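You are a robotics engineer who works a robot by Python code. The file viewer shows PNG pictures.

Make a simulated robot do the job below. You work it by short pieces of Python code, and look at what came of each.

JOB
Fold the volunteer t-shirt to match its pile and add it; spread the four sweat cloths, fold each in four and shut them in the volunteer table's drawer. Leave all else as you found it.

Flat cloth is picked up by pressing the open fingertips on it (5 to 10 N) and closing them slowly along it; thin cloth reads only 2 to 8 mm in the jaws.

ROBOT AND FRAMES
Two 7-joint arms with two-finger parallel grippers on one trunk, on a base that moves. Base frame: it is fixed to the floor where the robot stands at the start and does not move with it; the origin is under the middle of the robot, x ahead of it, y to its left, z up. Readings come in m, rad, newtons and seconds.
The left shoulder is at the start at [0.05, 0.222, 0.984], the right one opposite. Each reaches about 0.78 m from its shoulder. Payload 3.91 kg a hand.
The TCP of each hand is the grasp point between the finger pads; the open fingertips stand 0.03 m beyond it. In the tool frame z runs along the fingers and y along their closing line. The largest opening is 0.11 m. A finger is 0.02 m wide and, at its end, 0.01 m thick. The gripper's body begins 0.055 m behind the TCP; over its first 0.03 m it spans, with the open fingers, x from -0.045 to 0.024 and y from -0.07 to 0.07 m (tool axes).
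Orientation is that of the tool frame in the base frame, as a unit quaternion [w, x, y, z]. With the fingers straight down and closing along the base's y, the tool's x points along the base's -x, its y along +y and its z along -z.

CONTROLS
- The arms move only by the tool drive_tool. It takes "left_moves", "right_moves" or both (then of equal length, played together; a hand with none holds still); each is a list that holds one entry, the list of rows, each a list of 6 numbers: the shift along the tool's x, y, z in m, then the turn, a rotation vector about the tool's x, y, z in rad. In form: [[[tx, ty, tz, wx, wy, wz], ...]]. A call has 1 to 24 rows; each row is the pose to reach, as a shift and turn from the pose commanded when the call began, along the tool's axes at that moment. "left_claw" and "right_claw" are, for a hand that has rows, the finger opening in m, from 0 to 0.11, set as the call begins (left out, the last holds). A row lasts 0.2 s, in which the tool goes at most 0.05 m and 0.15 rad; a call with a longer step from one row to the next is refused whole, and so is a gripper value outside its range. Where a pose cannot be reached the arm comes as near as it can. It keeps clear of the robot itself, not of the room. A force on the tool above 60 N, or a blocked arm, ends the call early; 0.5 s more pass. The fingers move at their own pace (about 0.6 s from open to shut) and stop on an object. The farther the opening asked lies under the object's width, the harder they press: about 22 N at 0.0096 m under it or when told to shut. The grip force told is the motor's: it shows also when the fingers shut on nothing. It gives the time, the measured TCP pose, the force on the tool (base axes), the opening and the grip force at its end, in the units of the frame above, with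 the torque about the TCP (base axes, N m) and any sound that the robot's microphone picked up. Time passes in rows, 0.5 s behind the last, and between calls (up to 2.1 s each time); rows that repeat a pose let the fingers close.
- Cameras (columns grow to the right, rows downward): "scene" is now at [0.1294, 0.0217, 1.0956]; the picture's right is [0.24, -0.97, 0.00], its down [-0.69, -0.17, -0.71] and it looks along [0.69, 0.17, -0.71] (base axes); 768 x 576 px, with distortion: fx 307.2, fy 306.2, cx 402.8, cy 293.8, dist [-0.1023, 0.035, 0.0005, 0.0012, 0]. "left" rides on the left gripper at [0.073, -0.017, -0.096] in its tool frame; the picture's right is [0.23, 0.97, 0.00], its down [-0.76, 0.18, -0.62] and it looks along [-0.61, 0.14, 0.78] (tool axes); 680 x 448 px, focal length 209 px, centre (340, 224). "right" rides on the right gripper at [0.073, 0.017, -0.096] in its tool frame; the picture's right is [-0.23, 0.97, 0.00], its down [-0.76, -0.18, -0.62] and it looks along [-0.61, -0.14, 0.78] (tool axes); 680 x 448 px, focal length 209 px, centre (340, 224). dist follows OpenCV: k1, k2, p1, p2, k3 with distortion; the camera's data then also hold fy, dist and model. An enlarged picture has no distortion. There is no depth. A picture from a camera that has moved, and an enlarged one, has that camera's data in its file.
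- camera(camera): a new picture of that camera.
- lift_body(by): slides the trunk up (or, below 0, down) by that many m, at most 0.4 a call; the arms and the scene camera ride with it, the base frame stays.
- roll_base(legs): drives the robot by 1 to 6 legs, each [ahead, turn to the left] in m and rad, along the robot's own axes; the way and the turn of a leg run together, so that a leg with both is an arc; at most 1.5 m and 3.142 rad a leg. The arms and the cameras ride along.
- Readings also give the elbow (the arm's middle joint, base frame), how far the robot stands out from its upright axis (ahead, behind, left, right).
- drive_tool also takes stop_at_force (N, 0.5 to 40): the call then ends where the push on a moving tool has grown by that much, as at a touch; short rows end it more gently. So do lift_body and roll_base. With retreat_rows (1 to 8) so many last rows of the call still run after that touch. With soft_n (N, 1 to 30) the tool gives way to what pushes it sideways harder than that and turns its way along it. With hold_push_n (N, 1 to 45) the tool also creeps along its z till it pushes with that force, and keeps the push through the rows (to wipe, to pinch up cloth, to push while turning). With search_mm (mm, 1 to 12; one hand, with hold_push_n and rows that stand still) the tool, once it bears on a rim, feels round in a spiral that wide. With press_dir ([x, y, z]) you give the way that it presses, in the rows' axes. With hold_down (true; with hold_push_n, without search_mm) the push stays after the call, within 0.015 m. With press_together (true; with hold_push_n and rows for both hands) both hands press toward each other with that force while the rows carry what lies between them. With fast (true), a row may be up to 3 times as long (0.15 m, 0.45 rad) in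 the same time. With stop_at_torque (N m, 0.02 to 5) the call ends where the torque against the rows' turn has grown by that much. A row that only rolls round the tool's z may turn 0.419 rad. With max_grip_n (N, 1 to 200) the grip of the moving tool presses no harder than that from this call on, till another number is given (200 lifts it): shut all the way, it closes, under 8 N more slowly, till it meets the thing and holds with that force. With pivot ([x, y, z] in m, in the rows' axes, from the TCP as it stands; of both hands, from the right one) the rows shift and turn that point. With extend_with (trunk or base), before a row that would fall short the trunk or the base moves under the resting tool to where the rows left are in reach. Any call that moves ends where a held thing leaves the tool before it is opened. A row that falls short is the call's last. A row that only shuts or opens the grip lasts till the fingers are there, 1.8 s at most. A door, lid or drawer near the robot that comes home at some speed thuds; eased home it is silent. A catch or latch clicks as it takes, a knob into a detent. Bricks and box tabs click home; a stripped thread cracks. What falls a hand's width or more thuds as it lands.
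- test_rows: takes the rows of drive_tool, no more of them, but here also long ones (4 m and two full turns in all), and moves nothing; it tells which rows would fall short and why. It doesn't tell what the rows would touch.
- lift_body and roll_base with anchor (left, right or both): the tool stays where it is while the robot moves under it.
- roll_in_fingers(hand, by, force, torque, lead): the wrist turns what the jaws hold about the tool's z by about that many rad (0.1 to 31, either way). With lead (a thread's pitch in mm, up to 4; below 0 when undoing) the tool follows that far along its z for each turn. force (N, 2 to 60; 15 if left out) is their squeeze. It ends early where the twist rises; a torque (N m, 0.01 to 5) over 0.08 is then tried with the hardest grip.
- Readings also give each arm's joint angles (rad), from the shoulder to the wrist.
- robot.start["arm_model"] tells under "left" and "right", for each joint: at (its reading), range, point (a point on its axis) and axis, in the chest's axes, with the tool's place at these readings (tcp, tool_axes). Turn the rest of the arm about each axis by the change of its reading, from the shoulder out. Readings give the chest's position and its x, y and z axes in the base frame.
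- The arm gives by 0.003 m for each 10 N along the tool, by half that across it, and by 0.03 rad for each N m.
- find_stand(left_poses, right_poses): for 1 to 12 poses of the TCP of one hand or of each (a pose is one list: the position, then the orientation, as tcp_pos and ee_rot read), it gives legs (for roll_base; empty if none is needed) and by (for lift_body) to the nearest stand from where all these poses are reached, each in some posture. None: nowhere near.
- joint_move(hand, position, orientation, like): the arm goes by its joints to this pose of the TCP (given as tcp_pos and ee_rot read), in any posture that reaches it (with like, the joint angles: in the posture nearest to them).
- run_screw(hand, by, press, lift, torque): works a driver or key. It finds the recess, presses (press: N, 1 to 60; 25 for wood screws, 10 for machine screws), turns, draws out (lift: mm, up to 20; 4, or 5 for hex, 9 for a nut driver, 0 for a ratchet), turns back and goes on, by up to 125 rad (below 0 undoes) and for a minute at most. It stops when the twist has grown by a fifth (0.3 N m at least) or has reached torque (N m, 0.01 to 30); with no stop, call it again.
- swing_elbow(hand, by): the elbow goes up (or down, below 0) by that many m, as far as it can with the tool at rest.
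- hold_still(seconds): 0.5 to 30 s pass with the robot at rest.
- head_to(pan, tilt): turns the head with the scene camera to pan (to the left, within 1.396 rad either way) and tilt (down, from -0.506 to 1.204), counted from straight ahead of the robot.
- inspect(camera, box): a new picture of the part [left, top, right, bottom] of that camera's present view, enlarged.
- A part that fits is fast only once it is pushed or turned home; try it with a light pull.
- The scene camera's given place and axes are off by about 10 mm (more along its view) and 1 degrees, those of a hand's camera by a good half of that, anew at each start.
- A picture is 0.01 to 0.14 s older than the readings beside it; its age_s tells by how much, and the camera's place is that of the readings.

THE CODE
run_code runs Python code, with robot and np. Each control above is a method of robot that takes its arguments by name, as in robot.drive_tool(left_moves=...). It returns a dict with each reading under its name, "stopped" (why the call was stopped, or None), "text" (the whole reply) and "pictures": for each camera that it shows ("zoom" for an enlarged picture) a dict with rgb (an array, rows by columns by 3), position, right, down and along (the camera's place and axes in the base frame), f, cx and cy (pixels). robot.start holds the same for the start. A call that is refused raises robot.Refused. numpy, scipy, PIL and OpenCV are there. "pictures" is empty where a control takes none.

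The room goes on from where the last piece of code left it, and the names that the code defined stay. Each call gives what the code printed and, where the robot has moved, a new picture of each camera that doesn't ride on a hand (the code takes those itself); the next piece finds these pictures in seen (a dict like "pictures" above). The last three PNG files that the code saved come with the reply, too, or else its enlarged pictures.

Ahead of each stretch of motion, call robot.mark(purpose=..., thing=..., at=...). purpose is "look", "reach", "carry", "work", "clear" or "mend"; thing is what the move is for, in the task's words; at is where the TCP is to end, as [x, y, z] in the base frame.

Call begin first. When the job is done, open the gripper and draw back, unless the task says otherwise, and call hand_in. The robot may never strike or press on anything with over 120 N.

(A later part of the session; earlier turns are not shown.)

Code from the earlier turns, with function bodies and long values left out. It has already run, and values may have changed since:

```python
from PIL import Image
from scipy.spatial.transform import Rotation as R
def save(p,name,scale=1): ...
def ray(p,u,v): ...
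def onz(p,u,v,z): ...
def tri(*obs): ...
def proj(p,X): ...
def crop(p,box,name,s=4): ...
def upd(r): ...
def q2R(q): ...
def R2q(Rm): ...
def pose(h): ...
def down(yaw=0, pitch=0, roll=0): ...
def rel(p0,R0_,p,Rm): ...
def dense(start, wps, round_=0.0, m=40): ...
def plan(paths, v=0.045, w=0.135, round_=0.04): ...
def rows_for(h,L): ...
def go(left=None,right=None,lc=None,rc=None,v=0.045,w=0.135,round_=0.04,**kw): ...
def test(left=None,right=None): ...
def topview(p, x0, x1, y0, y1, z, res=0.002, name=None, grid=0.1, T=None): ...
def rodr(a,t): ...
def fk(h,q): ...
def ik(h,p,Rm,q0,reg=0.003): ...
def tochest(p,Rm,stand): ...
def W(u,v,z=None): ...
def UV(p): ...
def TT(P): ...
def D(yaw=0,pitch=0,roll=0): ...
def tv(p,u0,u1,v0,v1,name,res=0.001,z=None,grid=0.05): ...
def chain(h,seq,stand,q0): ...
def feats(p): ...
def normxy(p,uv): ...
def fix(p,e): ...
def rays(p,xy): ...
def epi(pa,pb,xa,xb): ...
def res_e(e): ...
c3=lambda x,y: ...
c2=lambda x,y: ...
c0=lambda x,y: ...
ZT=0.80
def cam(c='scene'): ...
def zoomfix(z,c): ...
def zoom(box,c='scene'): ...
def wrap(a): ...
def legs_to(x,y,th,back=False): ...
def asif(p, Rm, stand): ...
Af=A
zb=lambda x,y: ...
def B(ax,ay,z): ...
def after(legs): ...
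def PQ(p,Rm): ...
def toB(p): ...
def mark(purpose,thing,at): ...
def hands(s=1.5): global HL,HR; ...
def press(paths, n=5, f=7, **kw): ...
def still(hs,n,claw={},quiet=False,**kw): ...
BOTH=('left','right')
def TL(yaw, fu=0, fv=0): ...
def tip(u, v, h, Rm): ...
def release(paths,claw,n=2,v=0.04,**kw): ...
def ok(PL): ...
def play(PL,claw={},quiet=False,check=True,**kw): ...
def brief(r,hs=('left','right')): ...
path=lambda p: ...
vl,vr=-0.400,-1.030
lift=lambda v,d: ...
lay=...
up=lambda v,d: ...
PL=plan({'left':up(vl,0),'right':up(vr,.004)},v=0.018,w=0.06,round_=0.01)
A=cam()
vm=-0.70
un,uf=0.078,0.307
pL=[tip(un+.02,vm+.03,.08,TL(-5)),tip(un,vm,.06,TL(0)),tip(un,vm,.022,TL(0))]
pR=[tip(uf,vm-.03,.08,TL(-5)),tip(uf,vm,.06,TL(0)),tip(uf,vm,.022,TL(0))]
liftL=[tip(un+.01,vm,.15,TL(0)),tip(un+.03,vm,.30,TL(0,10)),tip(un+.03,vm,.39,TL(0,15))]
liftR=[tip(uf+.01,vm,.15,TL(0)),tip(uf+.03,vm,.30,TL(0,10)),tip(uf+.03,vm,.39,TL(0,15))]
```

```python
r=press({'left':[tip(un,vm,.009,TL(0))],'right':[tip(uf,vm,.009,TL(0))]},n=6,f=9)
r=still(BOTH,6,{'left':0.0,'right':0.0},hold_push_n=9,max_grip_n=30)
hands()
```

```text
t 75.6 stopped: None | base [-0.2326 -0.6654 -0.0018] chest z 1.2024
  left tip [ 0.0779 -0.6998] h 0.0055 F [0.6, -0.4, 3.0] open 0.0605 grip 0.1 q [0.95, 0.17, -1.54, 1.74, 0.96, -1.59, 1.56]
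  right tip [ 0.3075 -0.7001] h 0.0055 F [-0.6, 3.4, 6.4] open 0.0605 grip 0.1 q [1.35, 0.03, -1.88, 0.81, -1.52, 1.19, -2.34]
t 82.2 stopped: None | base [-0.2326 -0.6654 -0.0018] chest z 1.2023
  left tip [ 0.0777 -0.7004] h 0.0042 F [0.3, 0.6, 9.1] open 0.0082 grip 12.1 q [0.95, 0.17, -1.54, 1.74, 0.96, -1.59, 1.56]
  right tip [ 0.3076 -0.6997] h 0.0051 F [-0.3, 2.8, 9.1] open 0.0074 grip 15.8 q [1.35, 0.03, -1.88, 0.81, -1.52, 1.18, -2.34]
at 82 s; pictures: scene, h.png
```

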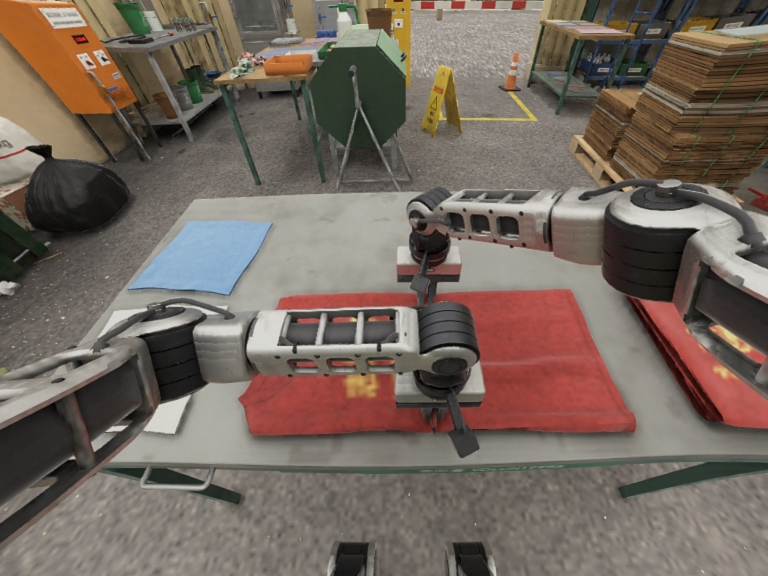

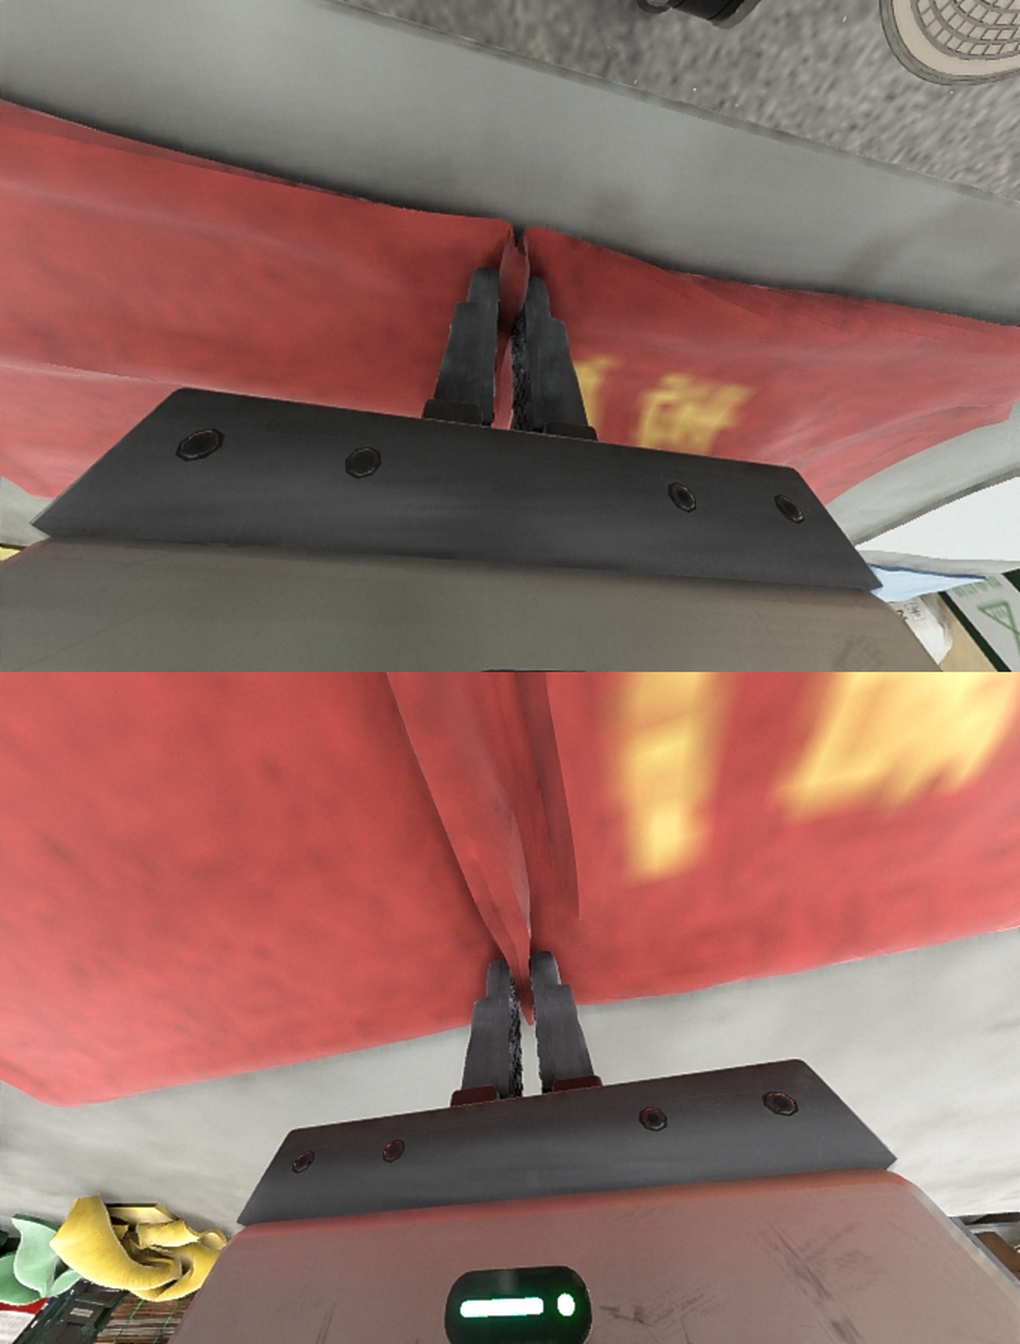

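```python
def pair(cu,cv,h,yaw,half,lean=0):
    a=np.radians(yaw);d=np.array([np.cos(a),np.sin(a)])*half   # from the left hand to the right hand
    Rm=D(yaw)*R.from_rotvec([np.radians(lean),0,0])
    return tip(cu-d[0],cv-d[1],h,Rm),tip(cu+d[0],cv+d[1],h,Rm)
print((D(-90)*R.from_rotvec([np.radians(-20),0,0])).apply([0,0,1]),TL(-90,20).apply([0,0,1]))
hw=0.117
wp=[pair(.193,vm,.12,0,hw),pair(.193,vm,.29,0,hw),pair(.195,vm+.005,.35,-15,hw),pair(.2,vm+.015,.38,-35,hw,-5),pair(.21,vm+.025,.395,-62,hw,-12),pair(.22,-0.665,.40,-90,hw,-20)]
print(test(left=[w[0] for w in wp],right=[w[1] for w in wp]))
```

```text
[ 0.3321  0.0819 -0.9397] [ 0.3321  0.0819 -0.9397]
every row is in reach
at 82 s; pictures: scene
```

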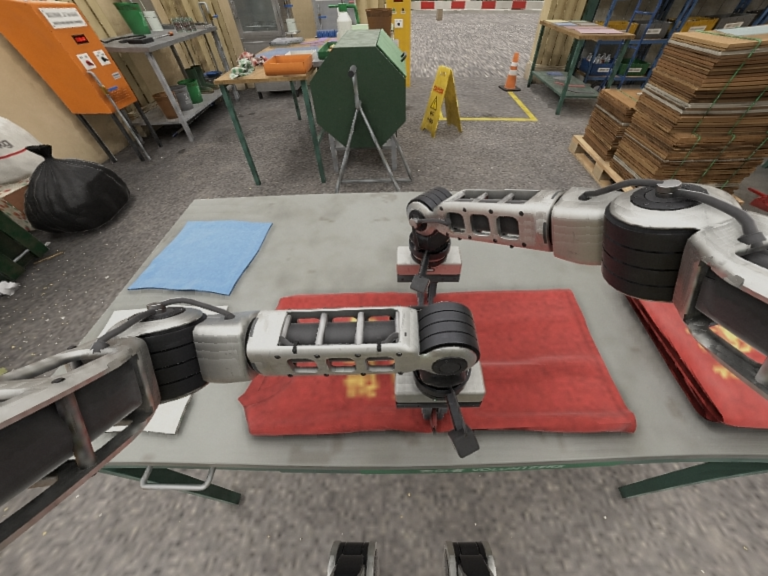

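```python
mark('work','volunteer t-shirt',wp[-1][0][0])
r=go(left=[w[0] for w in wp],right=[w[1] for w in wp],v=0.03,w=0.12,round_=0.02)
hands();save(zoom((180,100,630,440)),'a.png',1.6)
```

```text
t 87.5 stopped: None | base [-0.2326 -0.6654 -0.0018] chest z 1.2032
  left tip [ 0.2201 -0.5477] h 0.3972 F [0.1, 1.0, 0.5] open 0.0078 grip 11.3 q [2.09, 0.61, -1.53, 1.79, 1.73, -1.68, -0.37]
  right tip [ 0.2202 -0.7819] h 0.3969 F [2.1, 1.8, -0.2] open 0.007 grip 15.2 q [2.24, 0.59, -1.73, 1.78, -1.3, 1.55, -0.42]
at 90 s; pictures: scene, h.png, a.png
```

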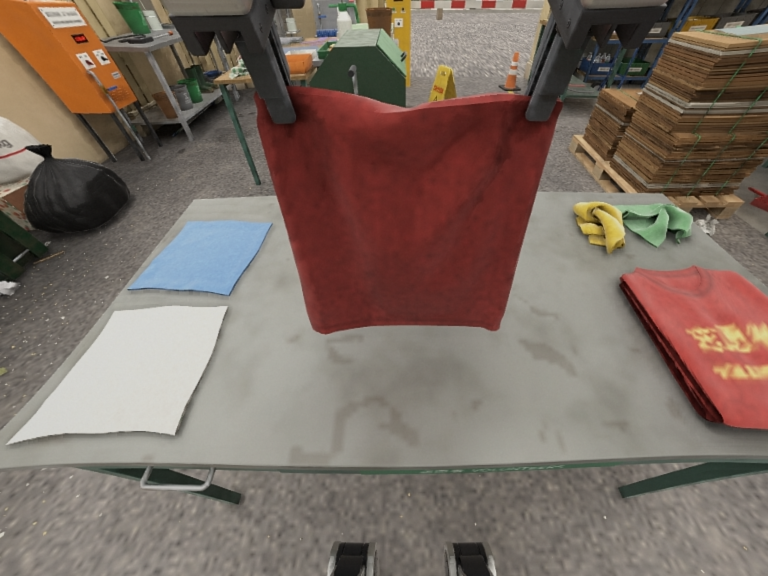

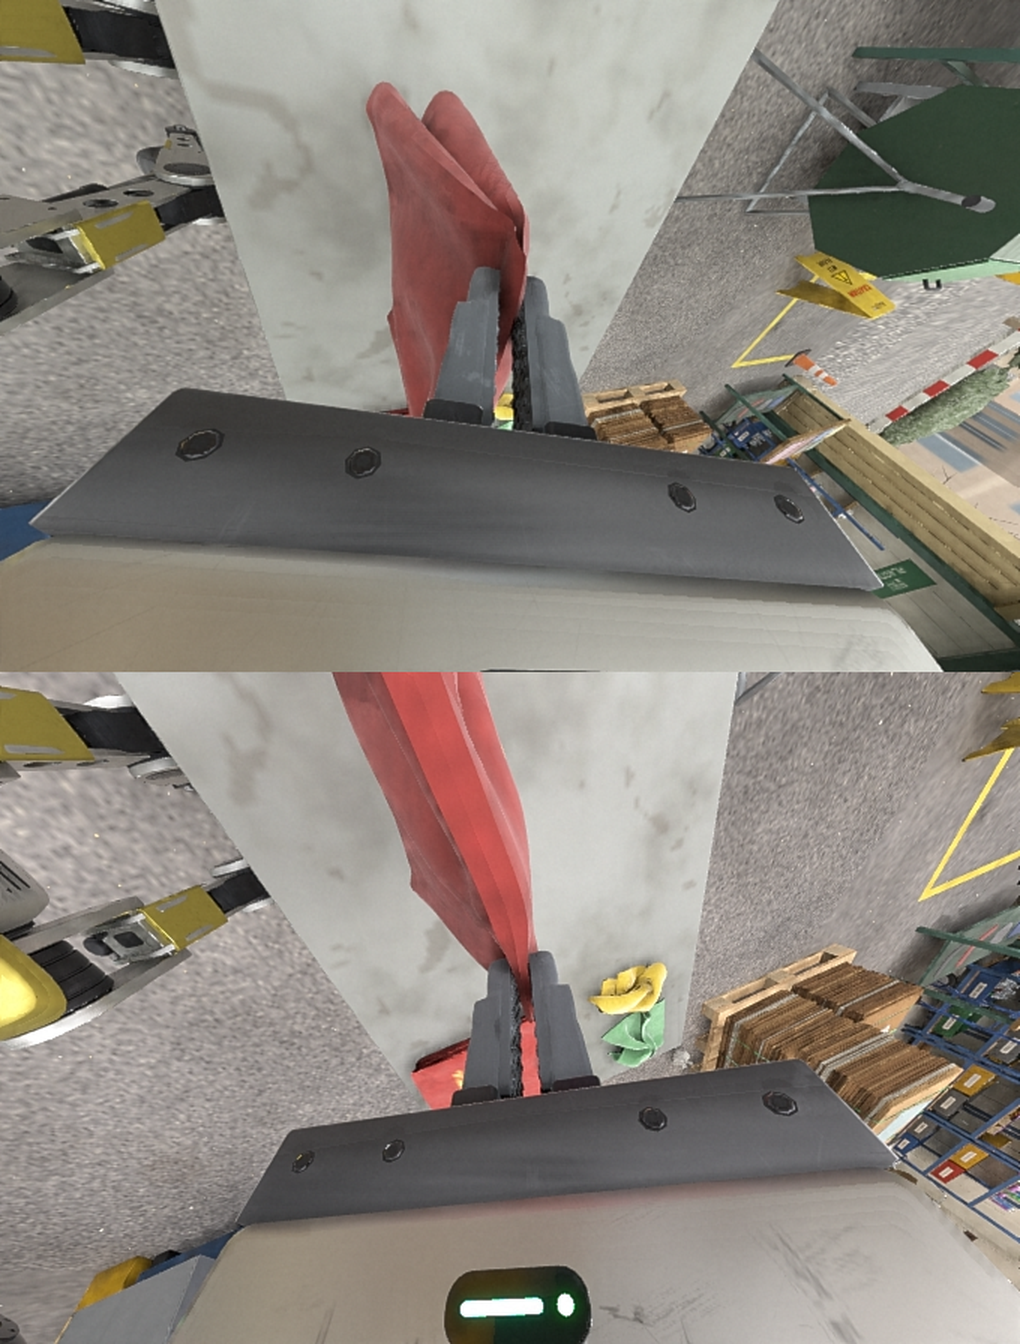

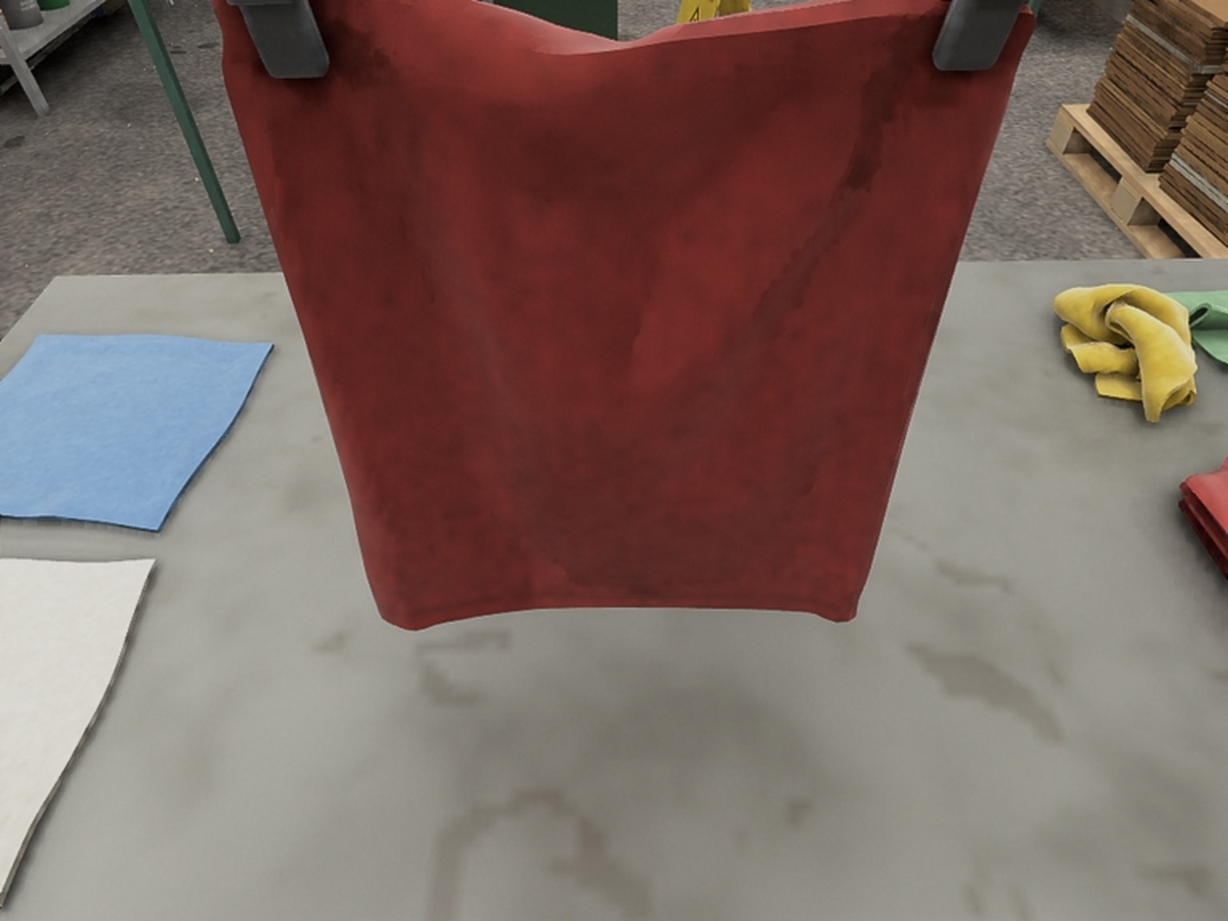

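```python
for n,uv in(('cabinet',(660,300)),('cabinet2',(760,322)),('bluebin',(570,246)),('redbin',(490,220)),('leg',(432,372)),('pallet',(290,178))): print(n,UV(onz(Af,*uv,0)))
Image.fromarray(Af['rgb']).save('a.png')
```

```text
cabinet [-0.9442 -2.4575]
cabinet2 [-1.4315 -2.5388]
bluebin [-0.3978 -2.6967]
redbin [ 0.1624 -2.7164]
leg [ 0.035  -1.4543]
pallet [ 1.8908 -2.5329]
at 90 s; pictures: a.png
```

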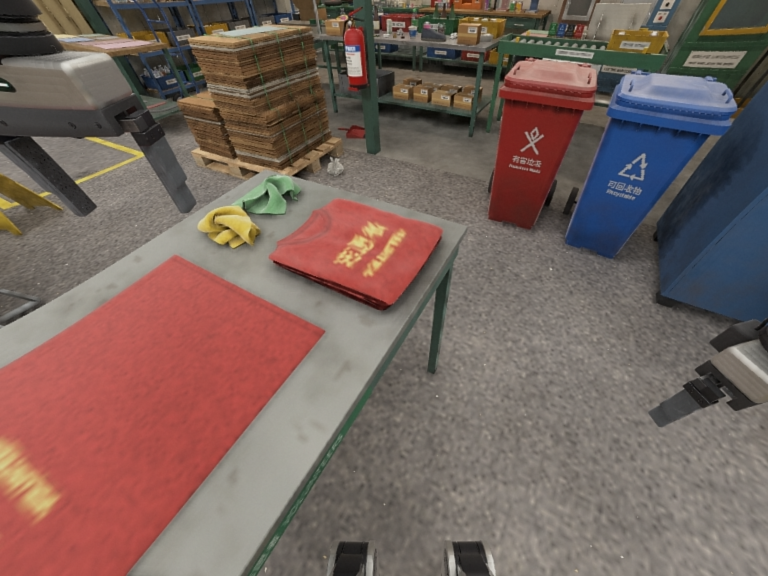

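```python
L=[[-0.045,0],[0,-np.pi/2],[0.60,0],[0,np.pi/2],[0.03,0]];print(after(L))
mark('carry','volunteer t-shirt',W(0.2,-1.157,1.22))
r=upd(robot.roll_base(legs=[[float(a),float(b)] for a,b in L]));brief(r)
hands();A=cam();tv(A,-0.1,0.8,-1.6,-0.9,'a.png',0.0008,z=0.83)
```

```text
[-0.2486 -1.2654 -0.0018]
t 101.9 stopped: None | base [-0.2353 -1.2608  0.0252] chest z 1.2032
  left tip [ 0.2161 -1.1328] h 0.3967 F [2.4, 0.6, 2.0] open 0.0074 grip 11.0 q [2.08, 0.6, -1.52, 1.78, 1.73, -1.69, -0.37]
  right tip [ 0.2234 -1.3665] h 0.3965 F [0.5, 2.3, -1.1] open 0.0066 grip 13.5 q [2.24, 0.6, -1.72, 1.78, -1.31, 1.54, -0.42]
at 104 s; pictures: scene, h.png, a.png
```

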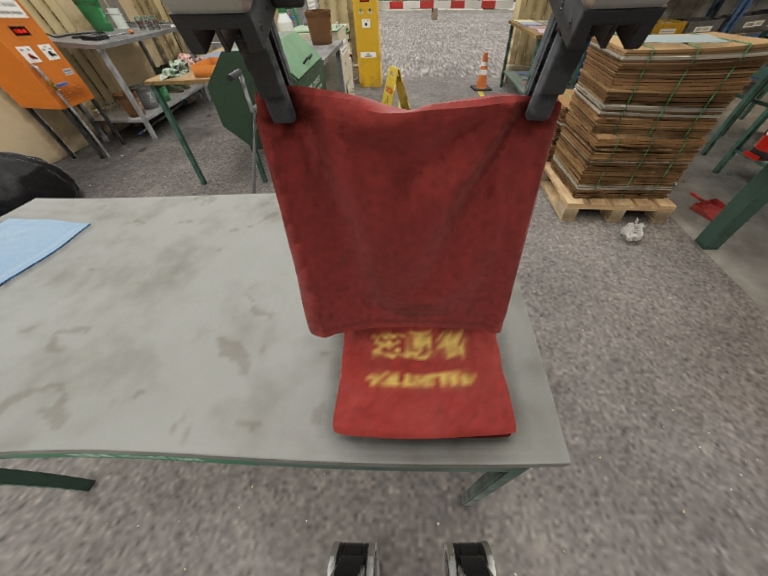

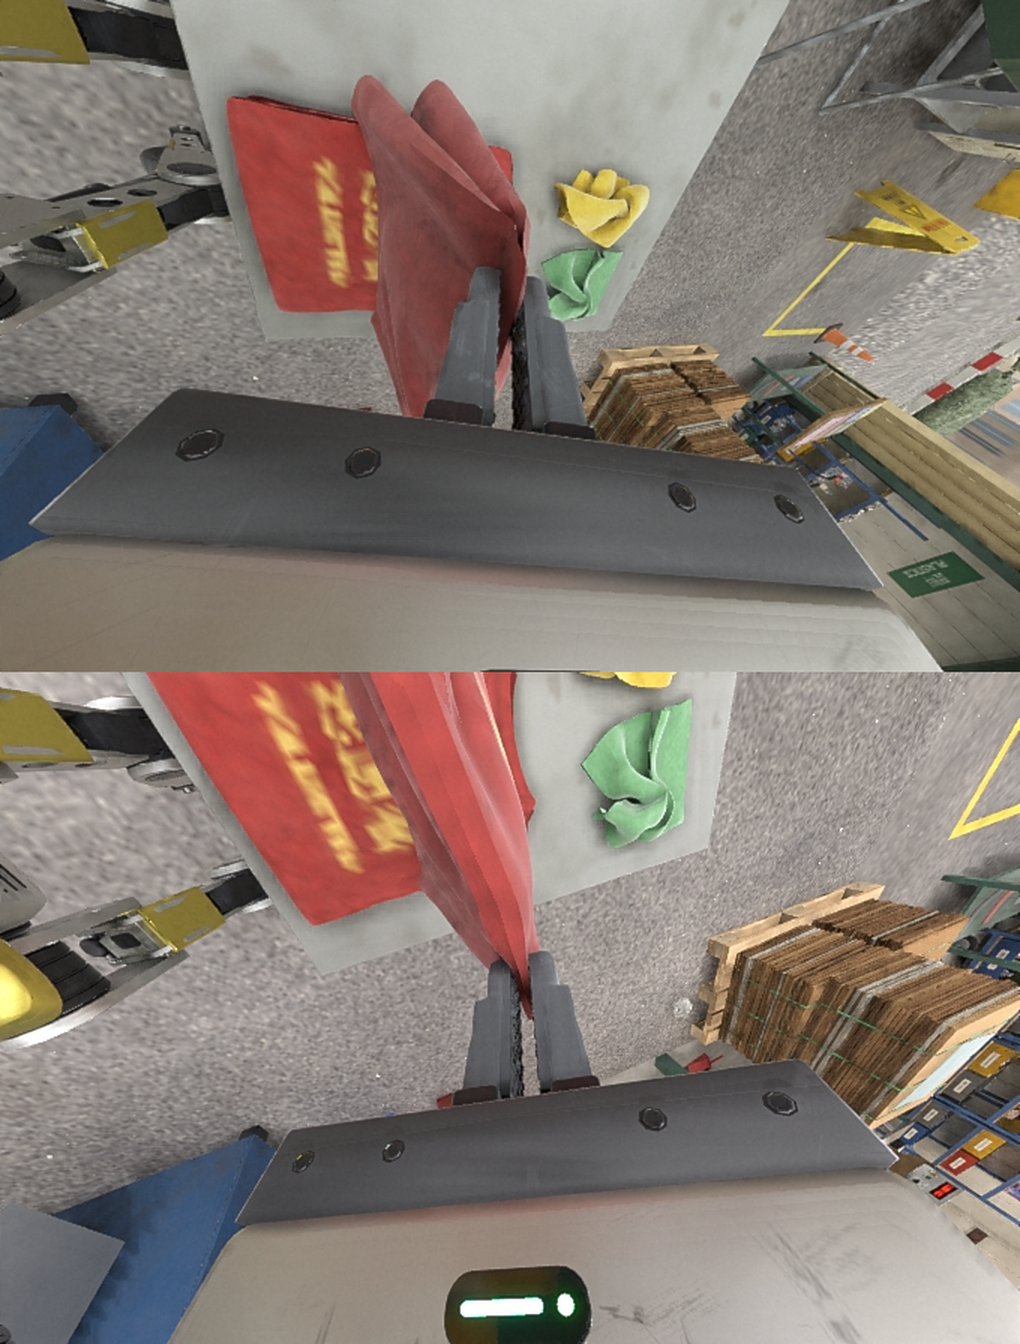

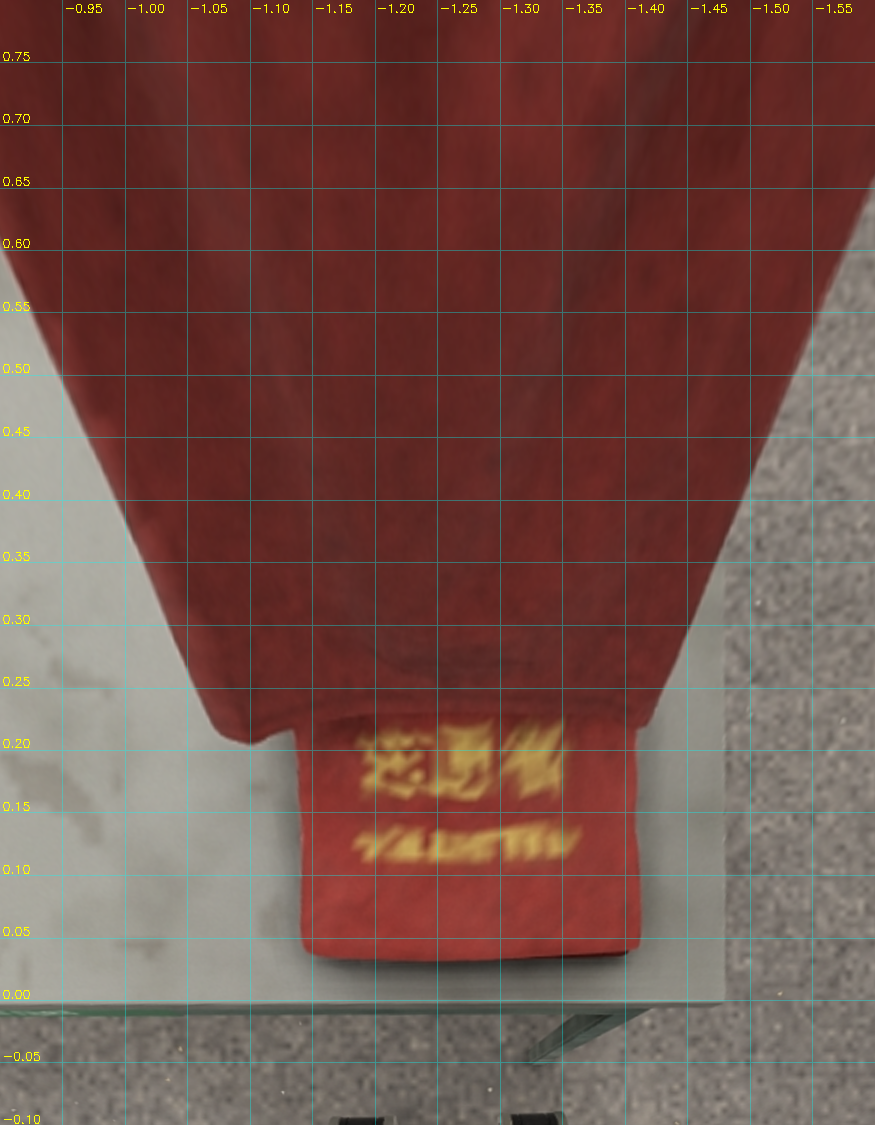

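```python
for n,obs in(('L',[(A,312,331),(HL,368/1.5,77/1.5)]),('L2',[(A,322,336),(HL,353/1.5,100/1.5)]),('R',[(A,498,332),(HL,372/1.5,315/1.5)]),('R2',[(A,498,332),(HR,418/1.5,(878-672)/1.5)])):
    x,e=tri(*obs);print(n,UV(x),x[2]-ZT,e)
save(zoom((200,30,380,230),'left'),'a.png',2)
save(zoom((270,240,550,400)),'b.png',1.6)
```

```text
L [ 0.1667 -1.0929] 0.09386983326994991 [0.009429542869016937, 0.009429542869016557]
L2 [ 0.1528 -1.1136] 0.10146623897775897 [0.009105430502411343, 0.009105430502410984]
R [ 0.1689 -1.3843] 0.09066980931704216 [0.009905304369862604, 0.009905304369862903]
R2 [ 0.2047 -1.3988] 0.05027974866544338 [0.008263233891323218, 0.008263233891322984]
at 104 s; pictures: a.png, b.png
```

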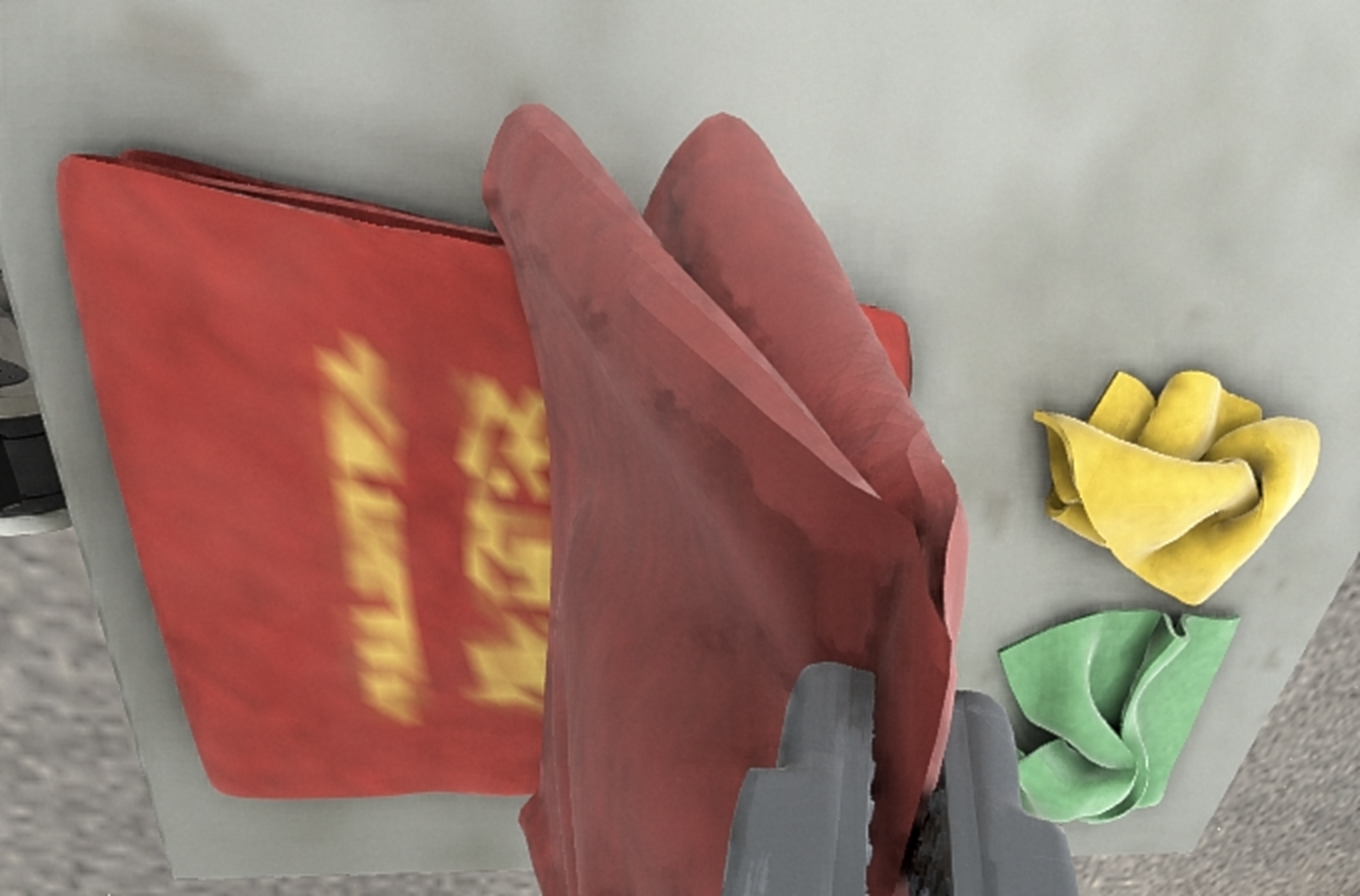

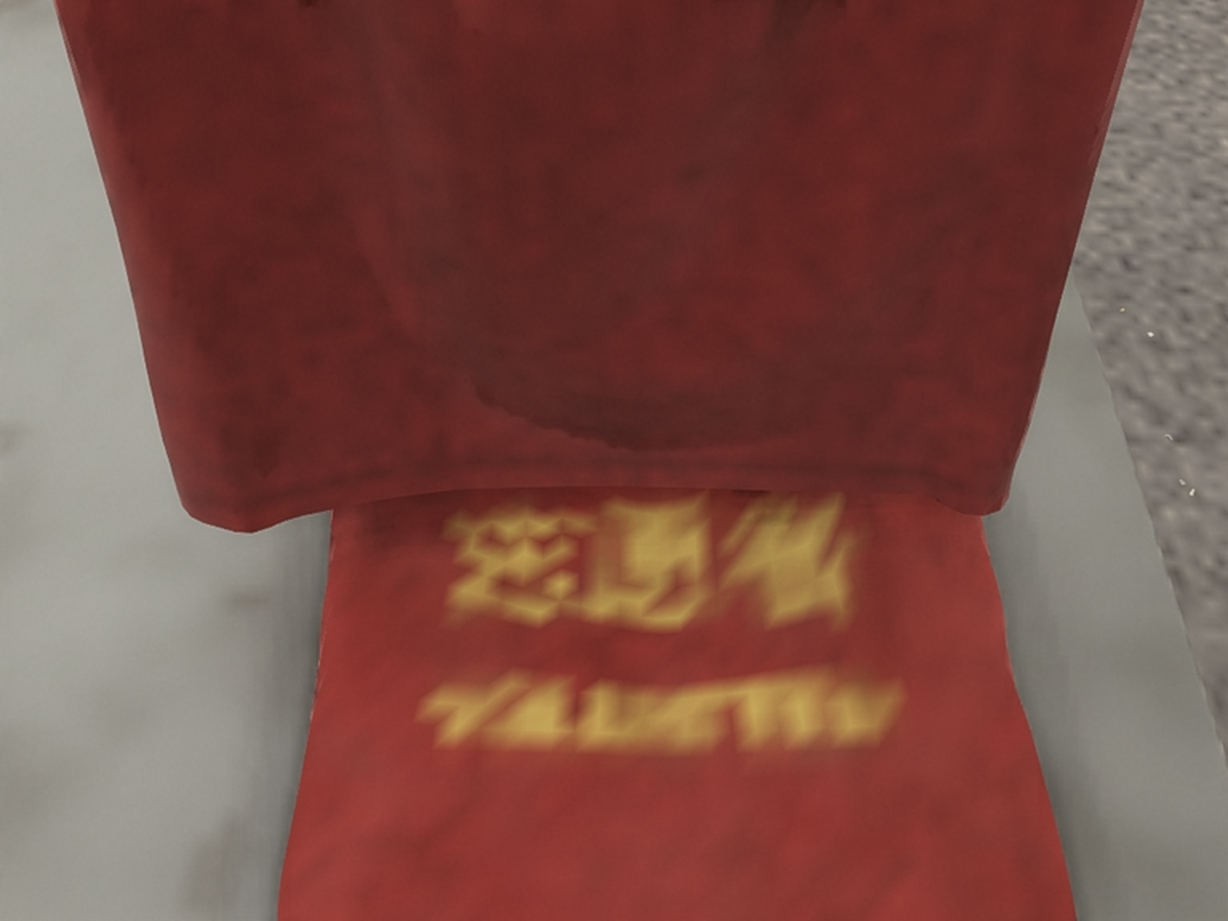

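```python
vc=-1.279;hw=0.119
wp=[pair(.36,vc,.395,-90,hw,-26),pair(.43,vc,.375,-90,hw,-30),pair(.425,vc,.352,-90,hw,-30),pair(.385,vc,.325,-90,hw,-30),pair(.235,vc,.185,-90,hw,-28),pair(.10,vc,.075,-90,hw,-25),pair(.062,vc,.05,-90,hw,-24)]
t=test(left=[w[0] for w in wp],right=[w[1] for w in wp]);print(t)
mark('carry','volunteer t-shirt',wp[-1][0][0])
r=go(left=[w[0] for w in wp[:5]],right=[w[1] for w in wp[:5]],v=0.022,round_=0.02)
hands();save(zoom((230,130,610,415)),'a.png',1.6)
```

```text
every row is in reach
t 109.2 stopped: None | base [-0.2352 -1.2609  0.0252] chest z 1.2027
  left tip [ 0.2337 -1.1601] h 0.1853 F [1.8, 0.1, 2.4] open 0.0074 grip 11.4 q [1.72, 0.58, -1.81, 2.03, 1.11, -1.32, -0.05]
  right tip [ 0.2336 -1.3979] h 0.1853 F [0.5, 1.9, -0.2] open 0.0066 grip 14.0 q [1.89, 0.72, -2.02, 2.12, -2.0, 1.18, -0.04]
at 110 s; pictures: scene, h.png, a.png
```

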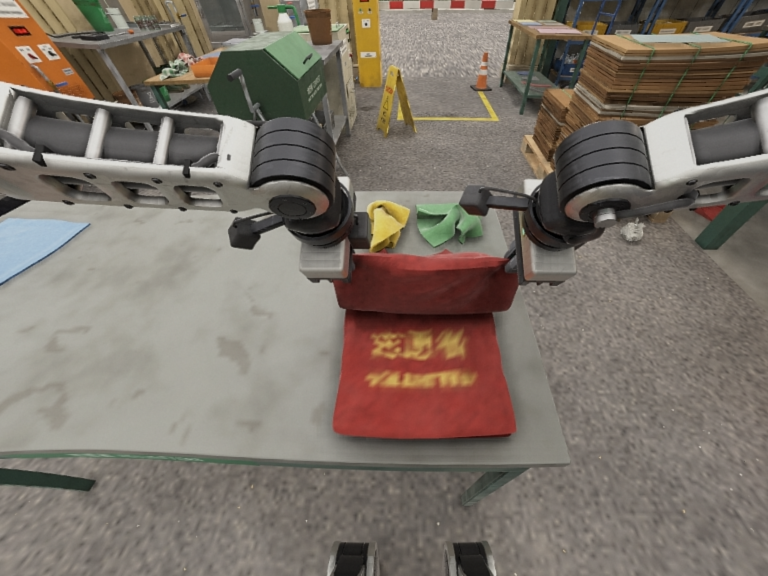

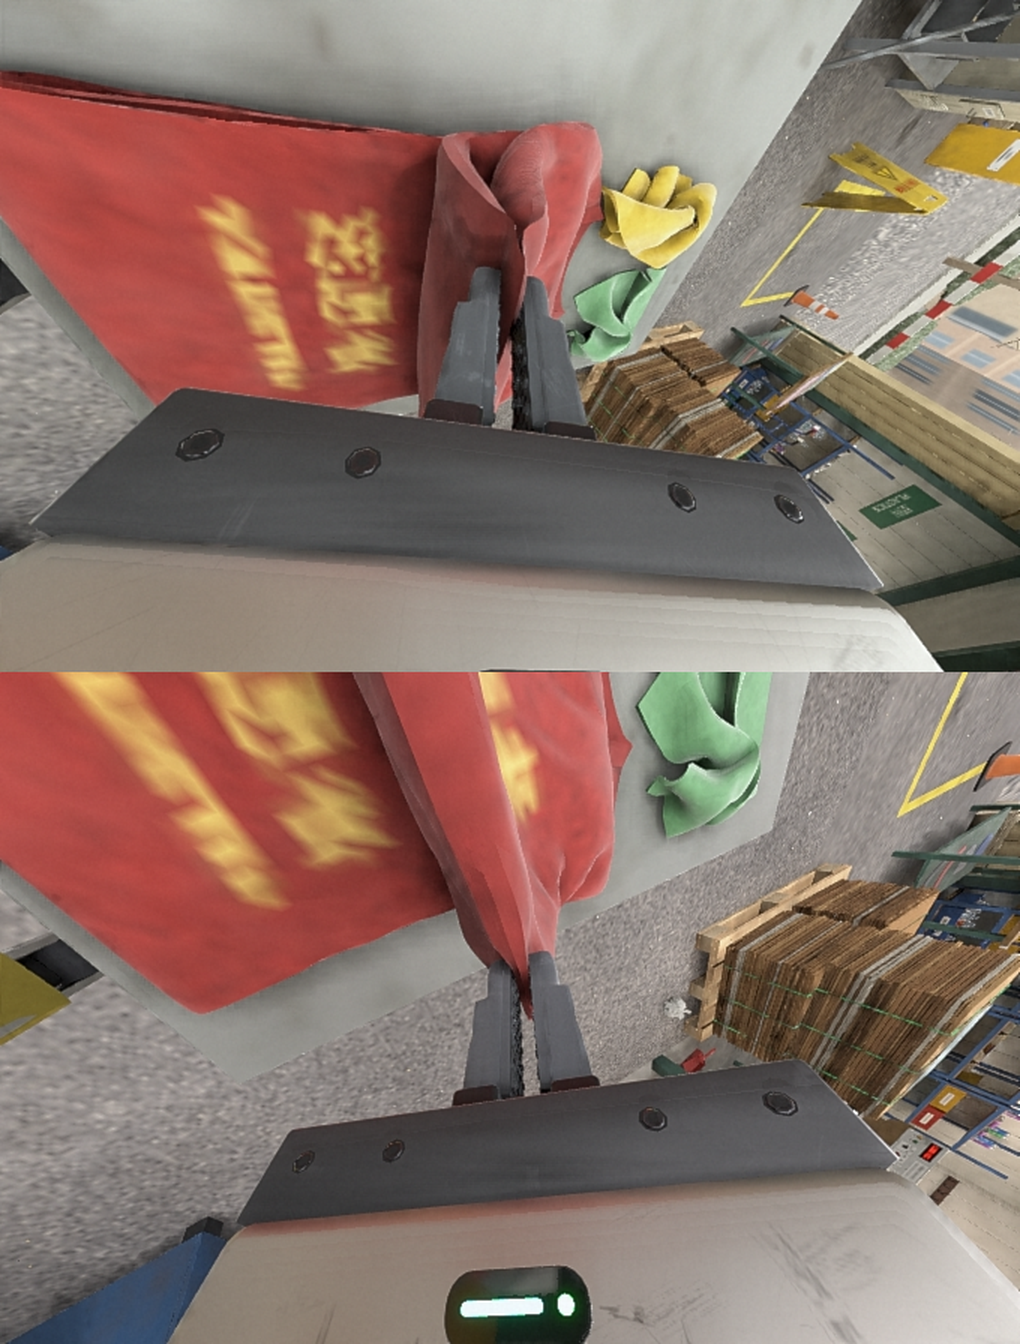

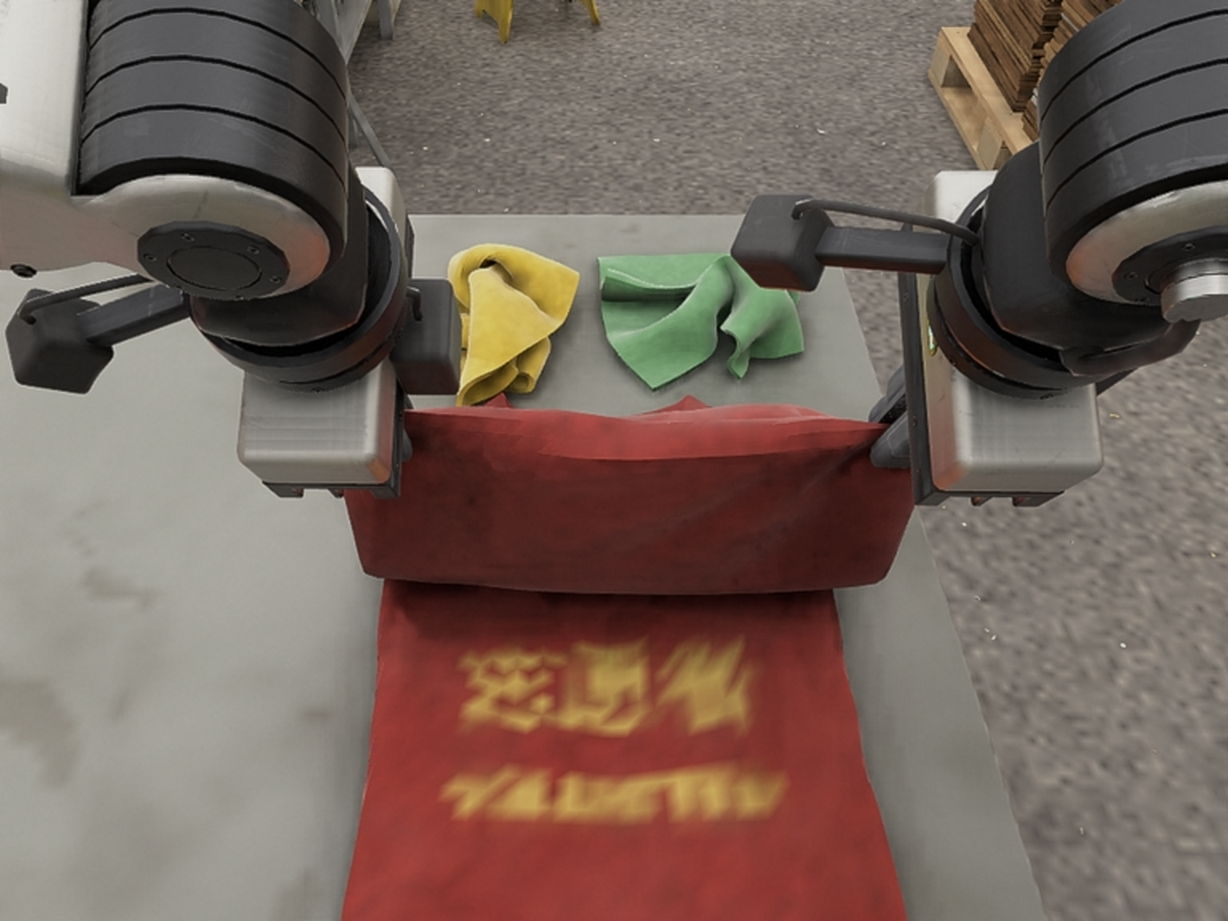

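```python
r=go(left=[w[0] for w in wp[5:]],right=[w[1] for w in wp[5:]],v=0.022,round_=0.02)
hands();A=cam();Z=zoom((230,200,610,485));save(Z,'b.png',1.6);tv(Z,-0.05,0.55,-1.55,-1.0,'a.png',0.0006,z=0.85)
```

```text
t 112.1 stopped: None | base [-0.2351 -1.2609  0.0252] chest z 1.2037
  left tip [ 0.0638 -1.1604] h 0.0517 F [3.6, 0.3, 7.0] open 0.0086 grip 13.3 q [1.36, 0.51, -2.09, 2.39, 0.58, -1.49, 0.48]
  right tip [ 0.0647 -1.3979] h 0.0518 F [5.5, 1.9, 4.4] open 0.0074 grip 15.4 q [1.48, 0.64, -2.27, 2.47, -2.64, 1.4, 0.55]
at 116 s; pictures: scene, h.png, b.png, a.png
```

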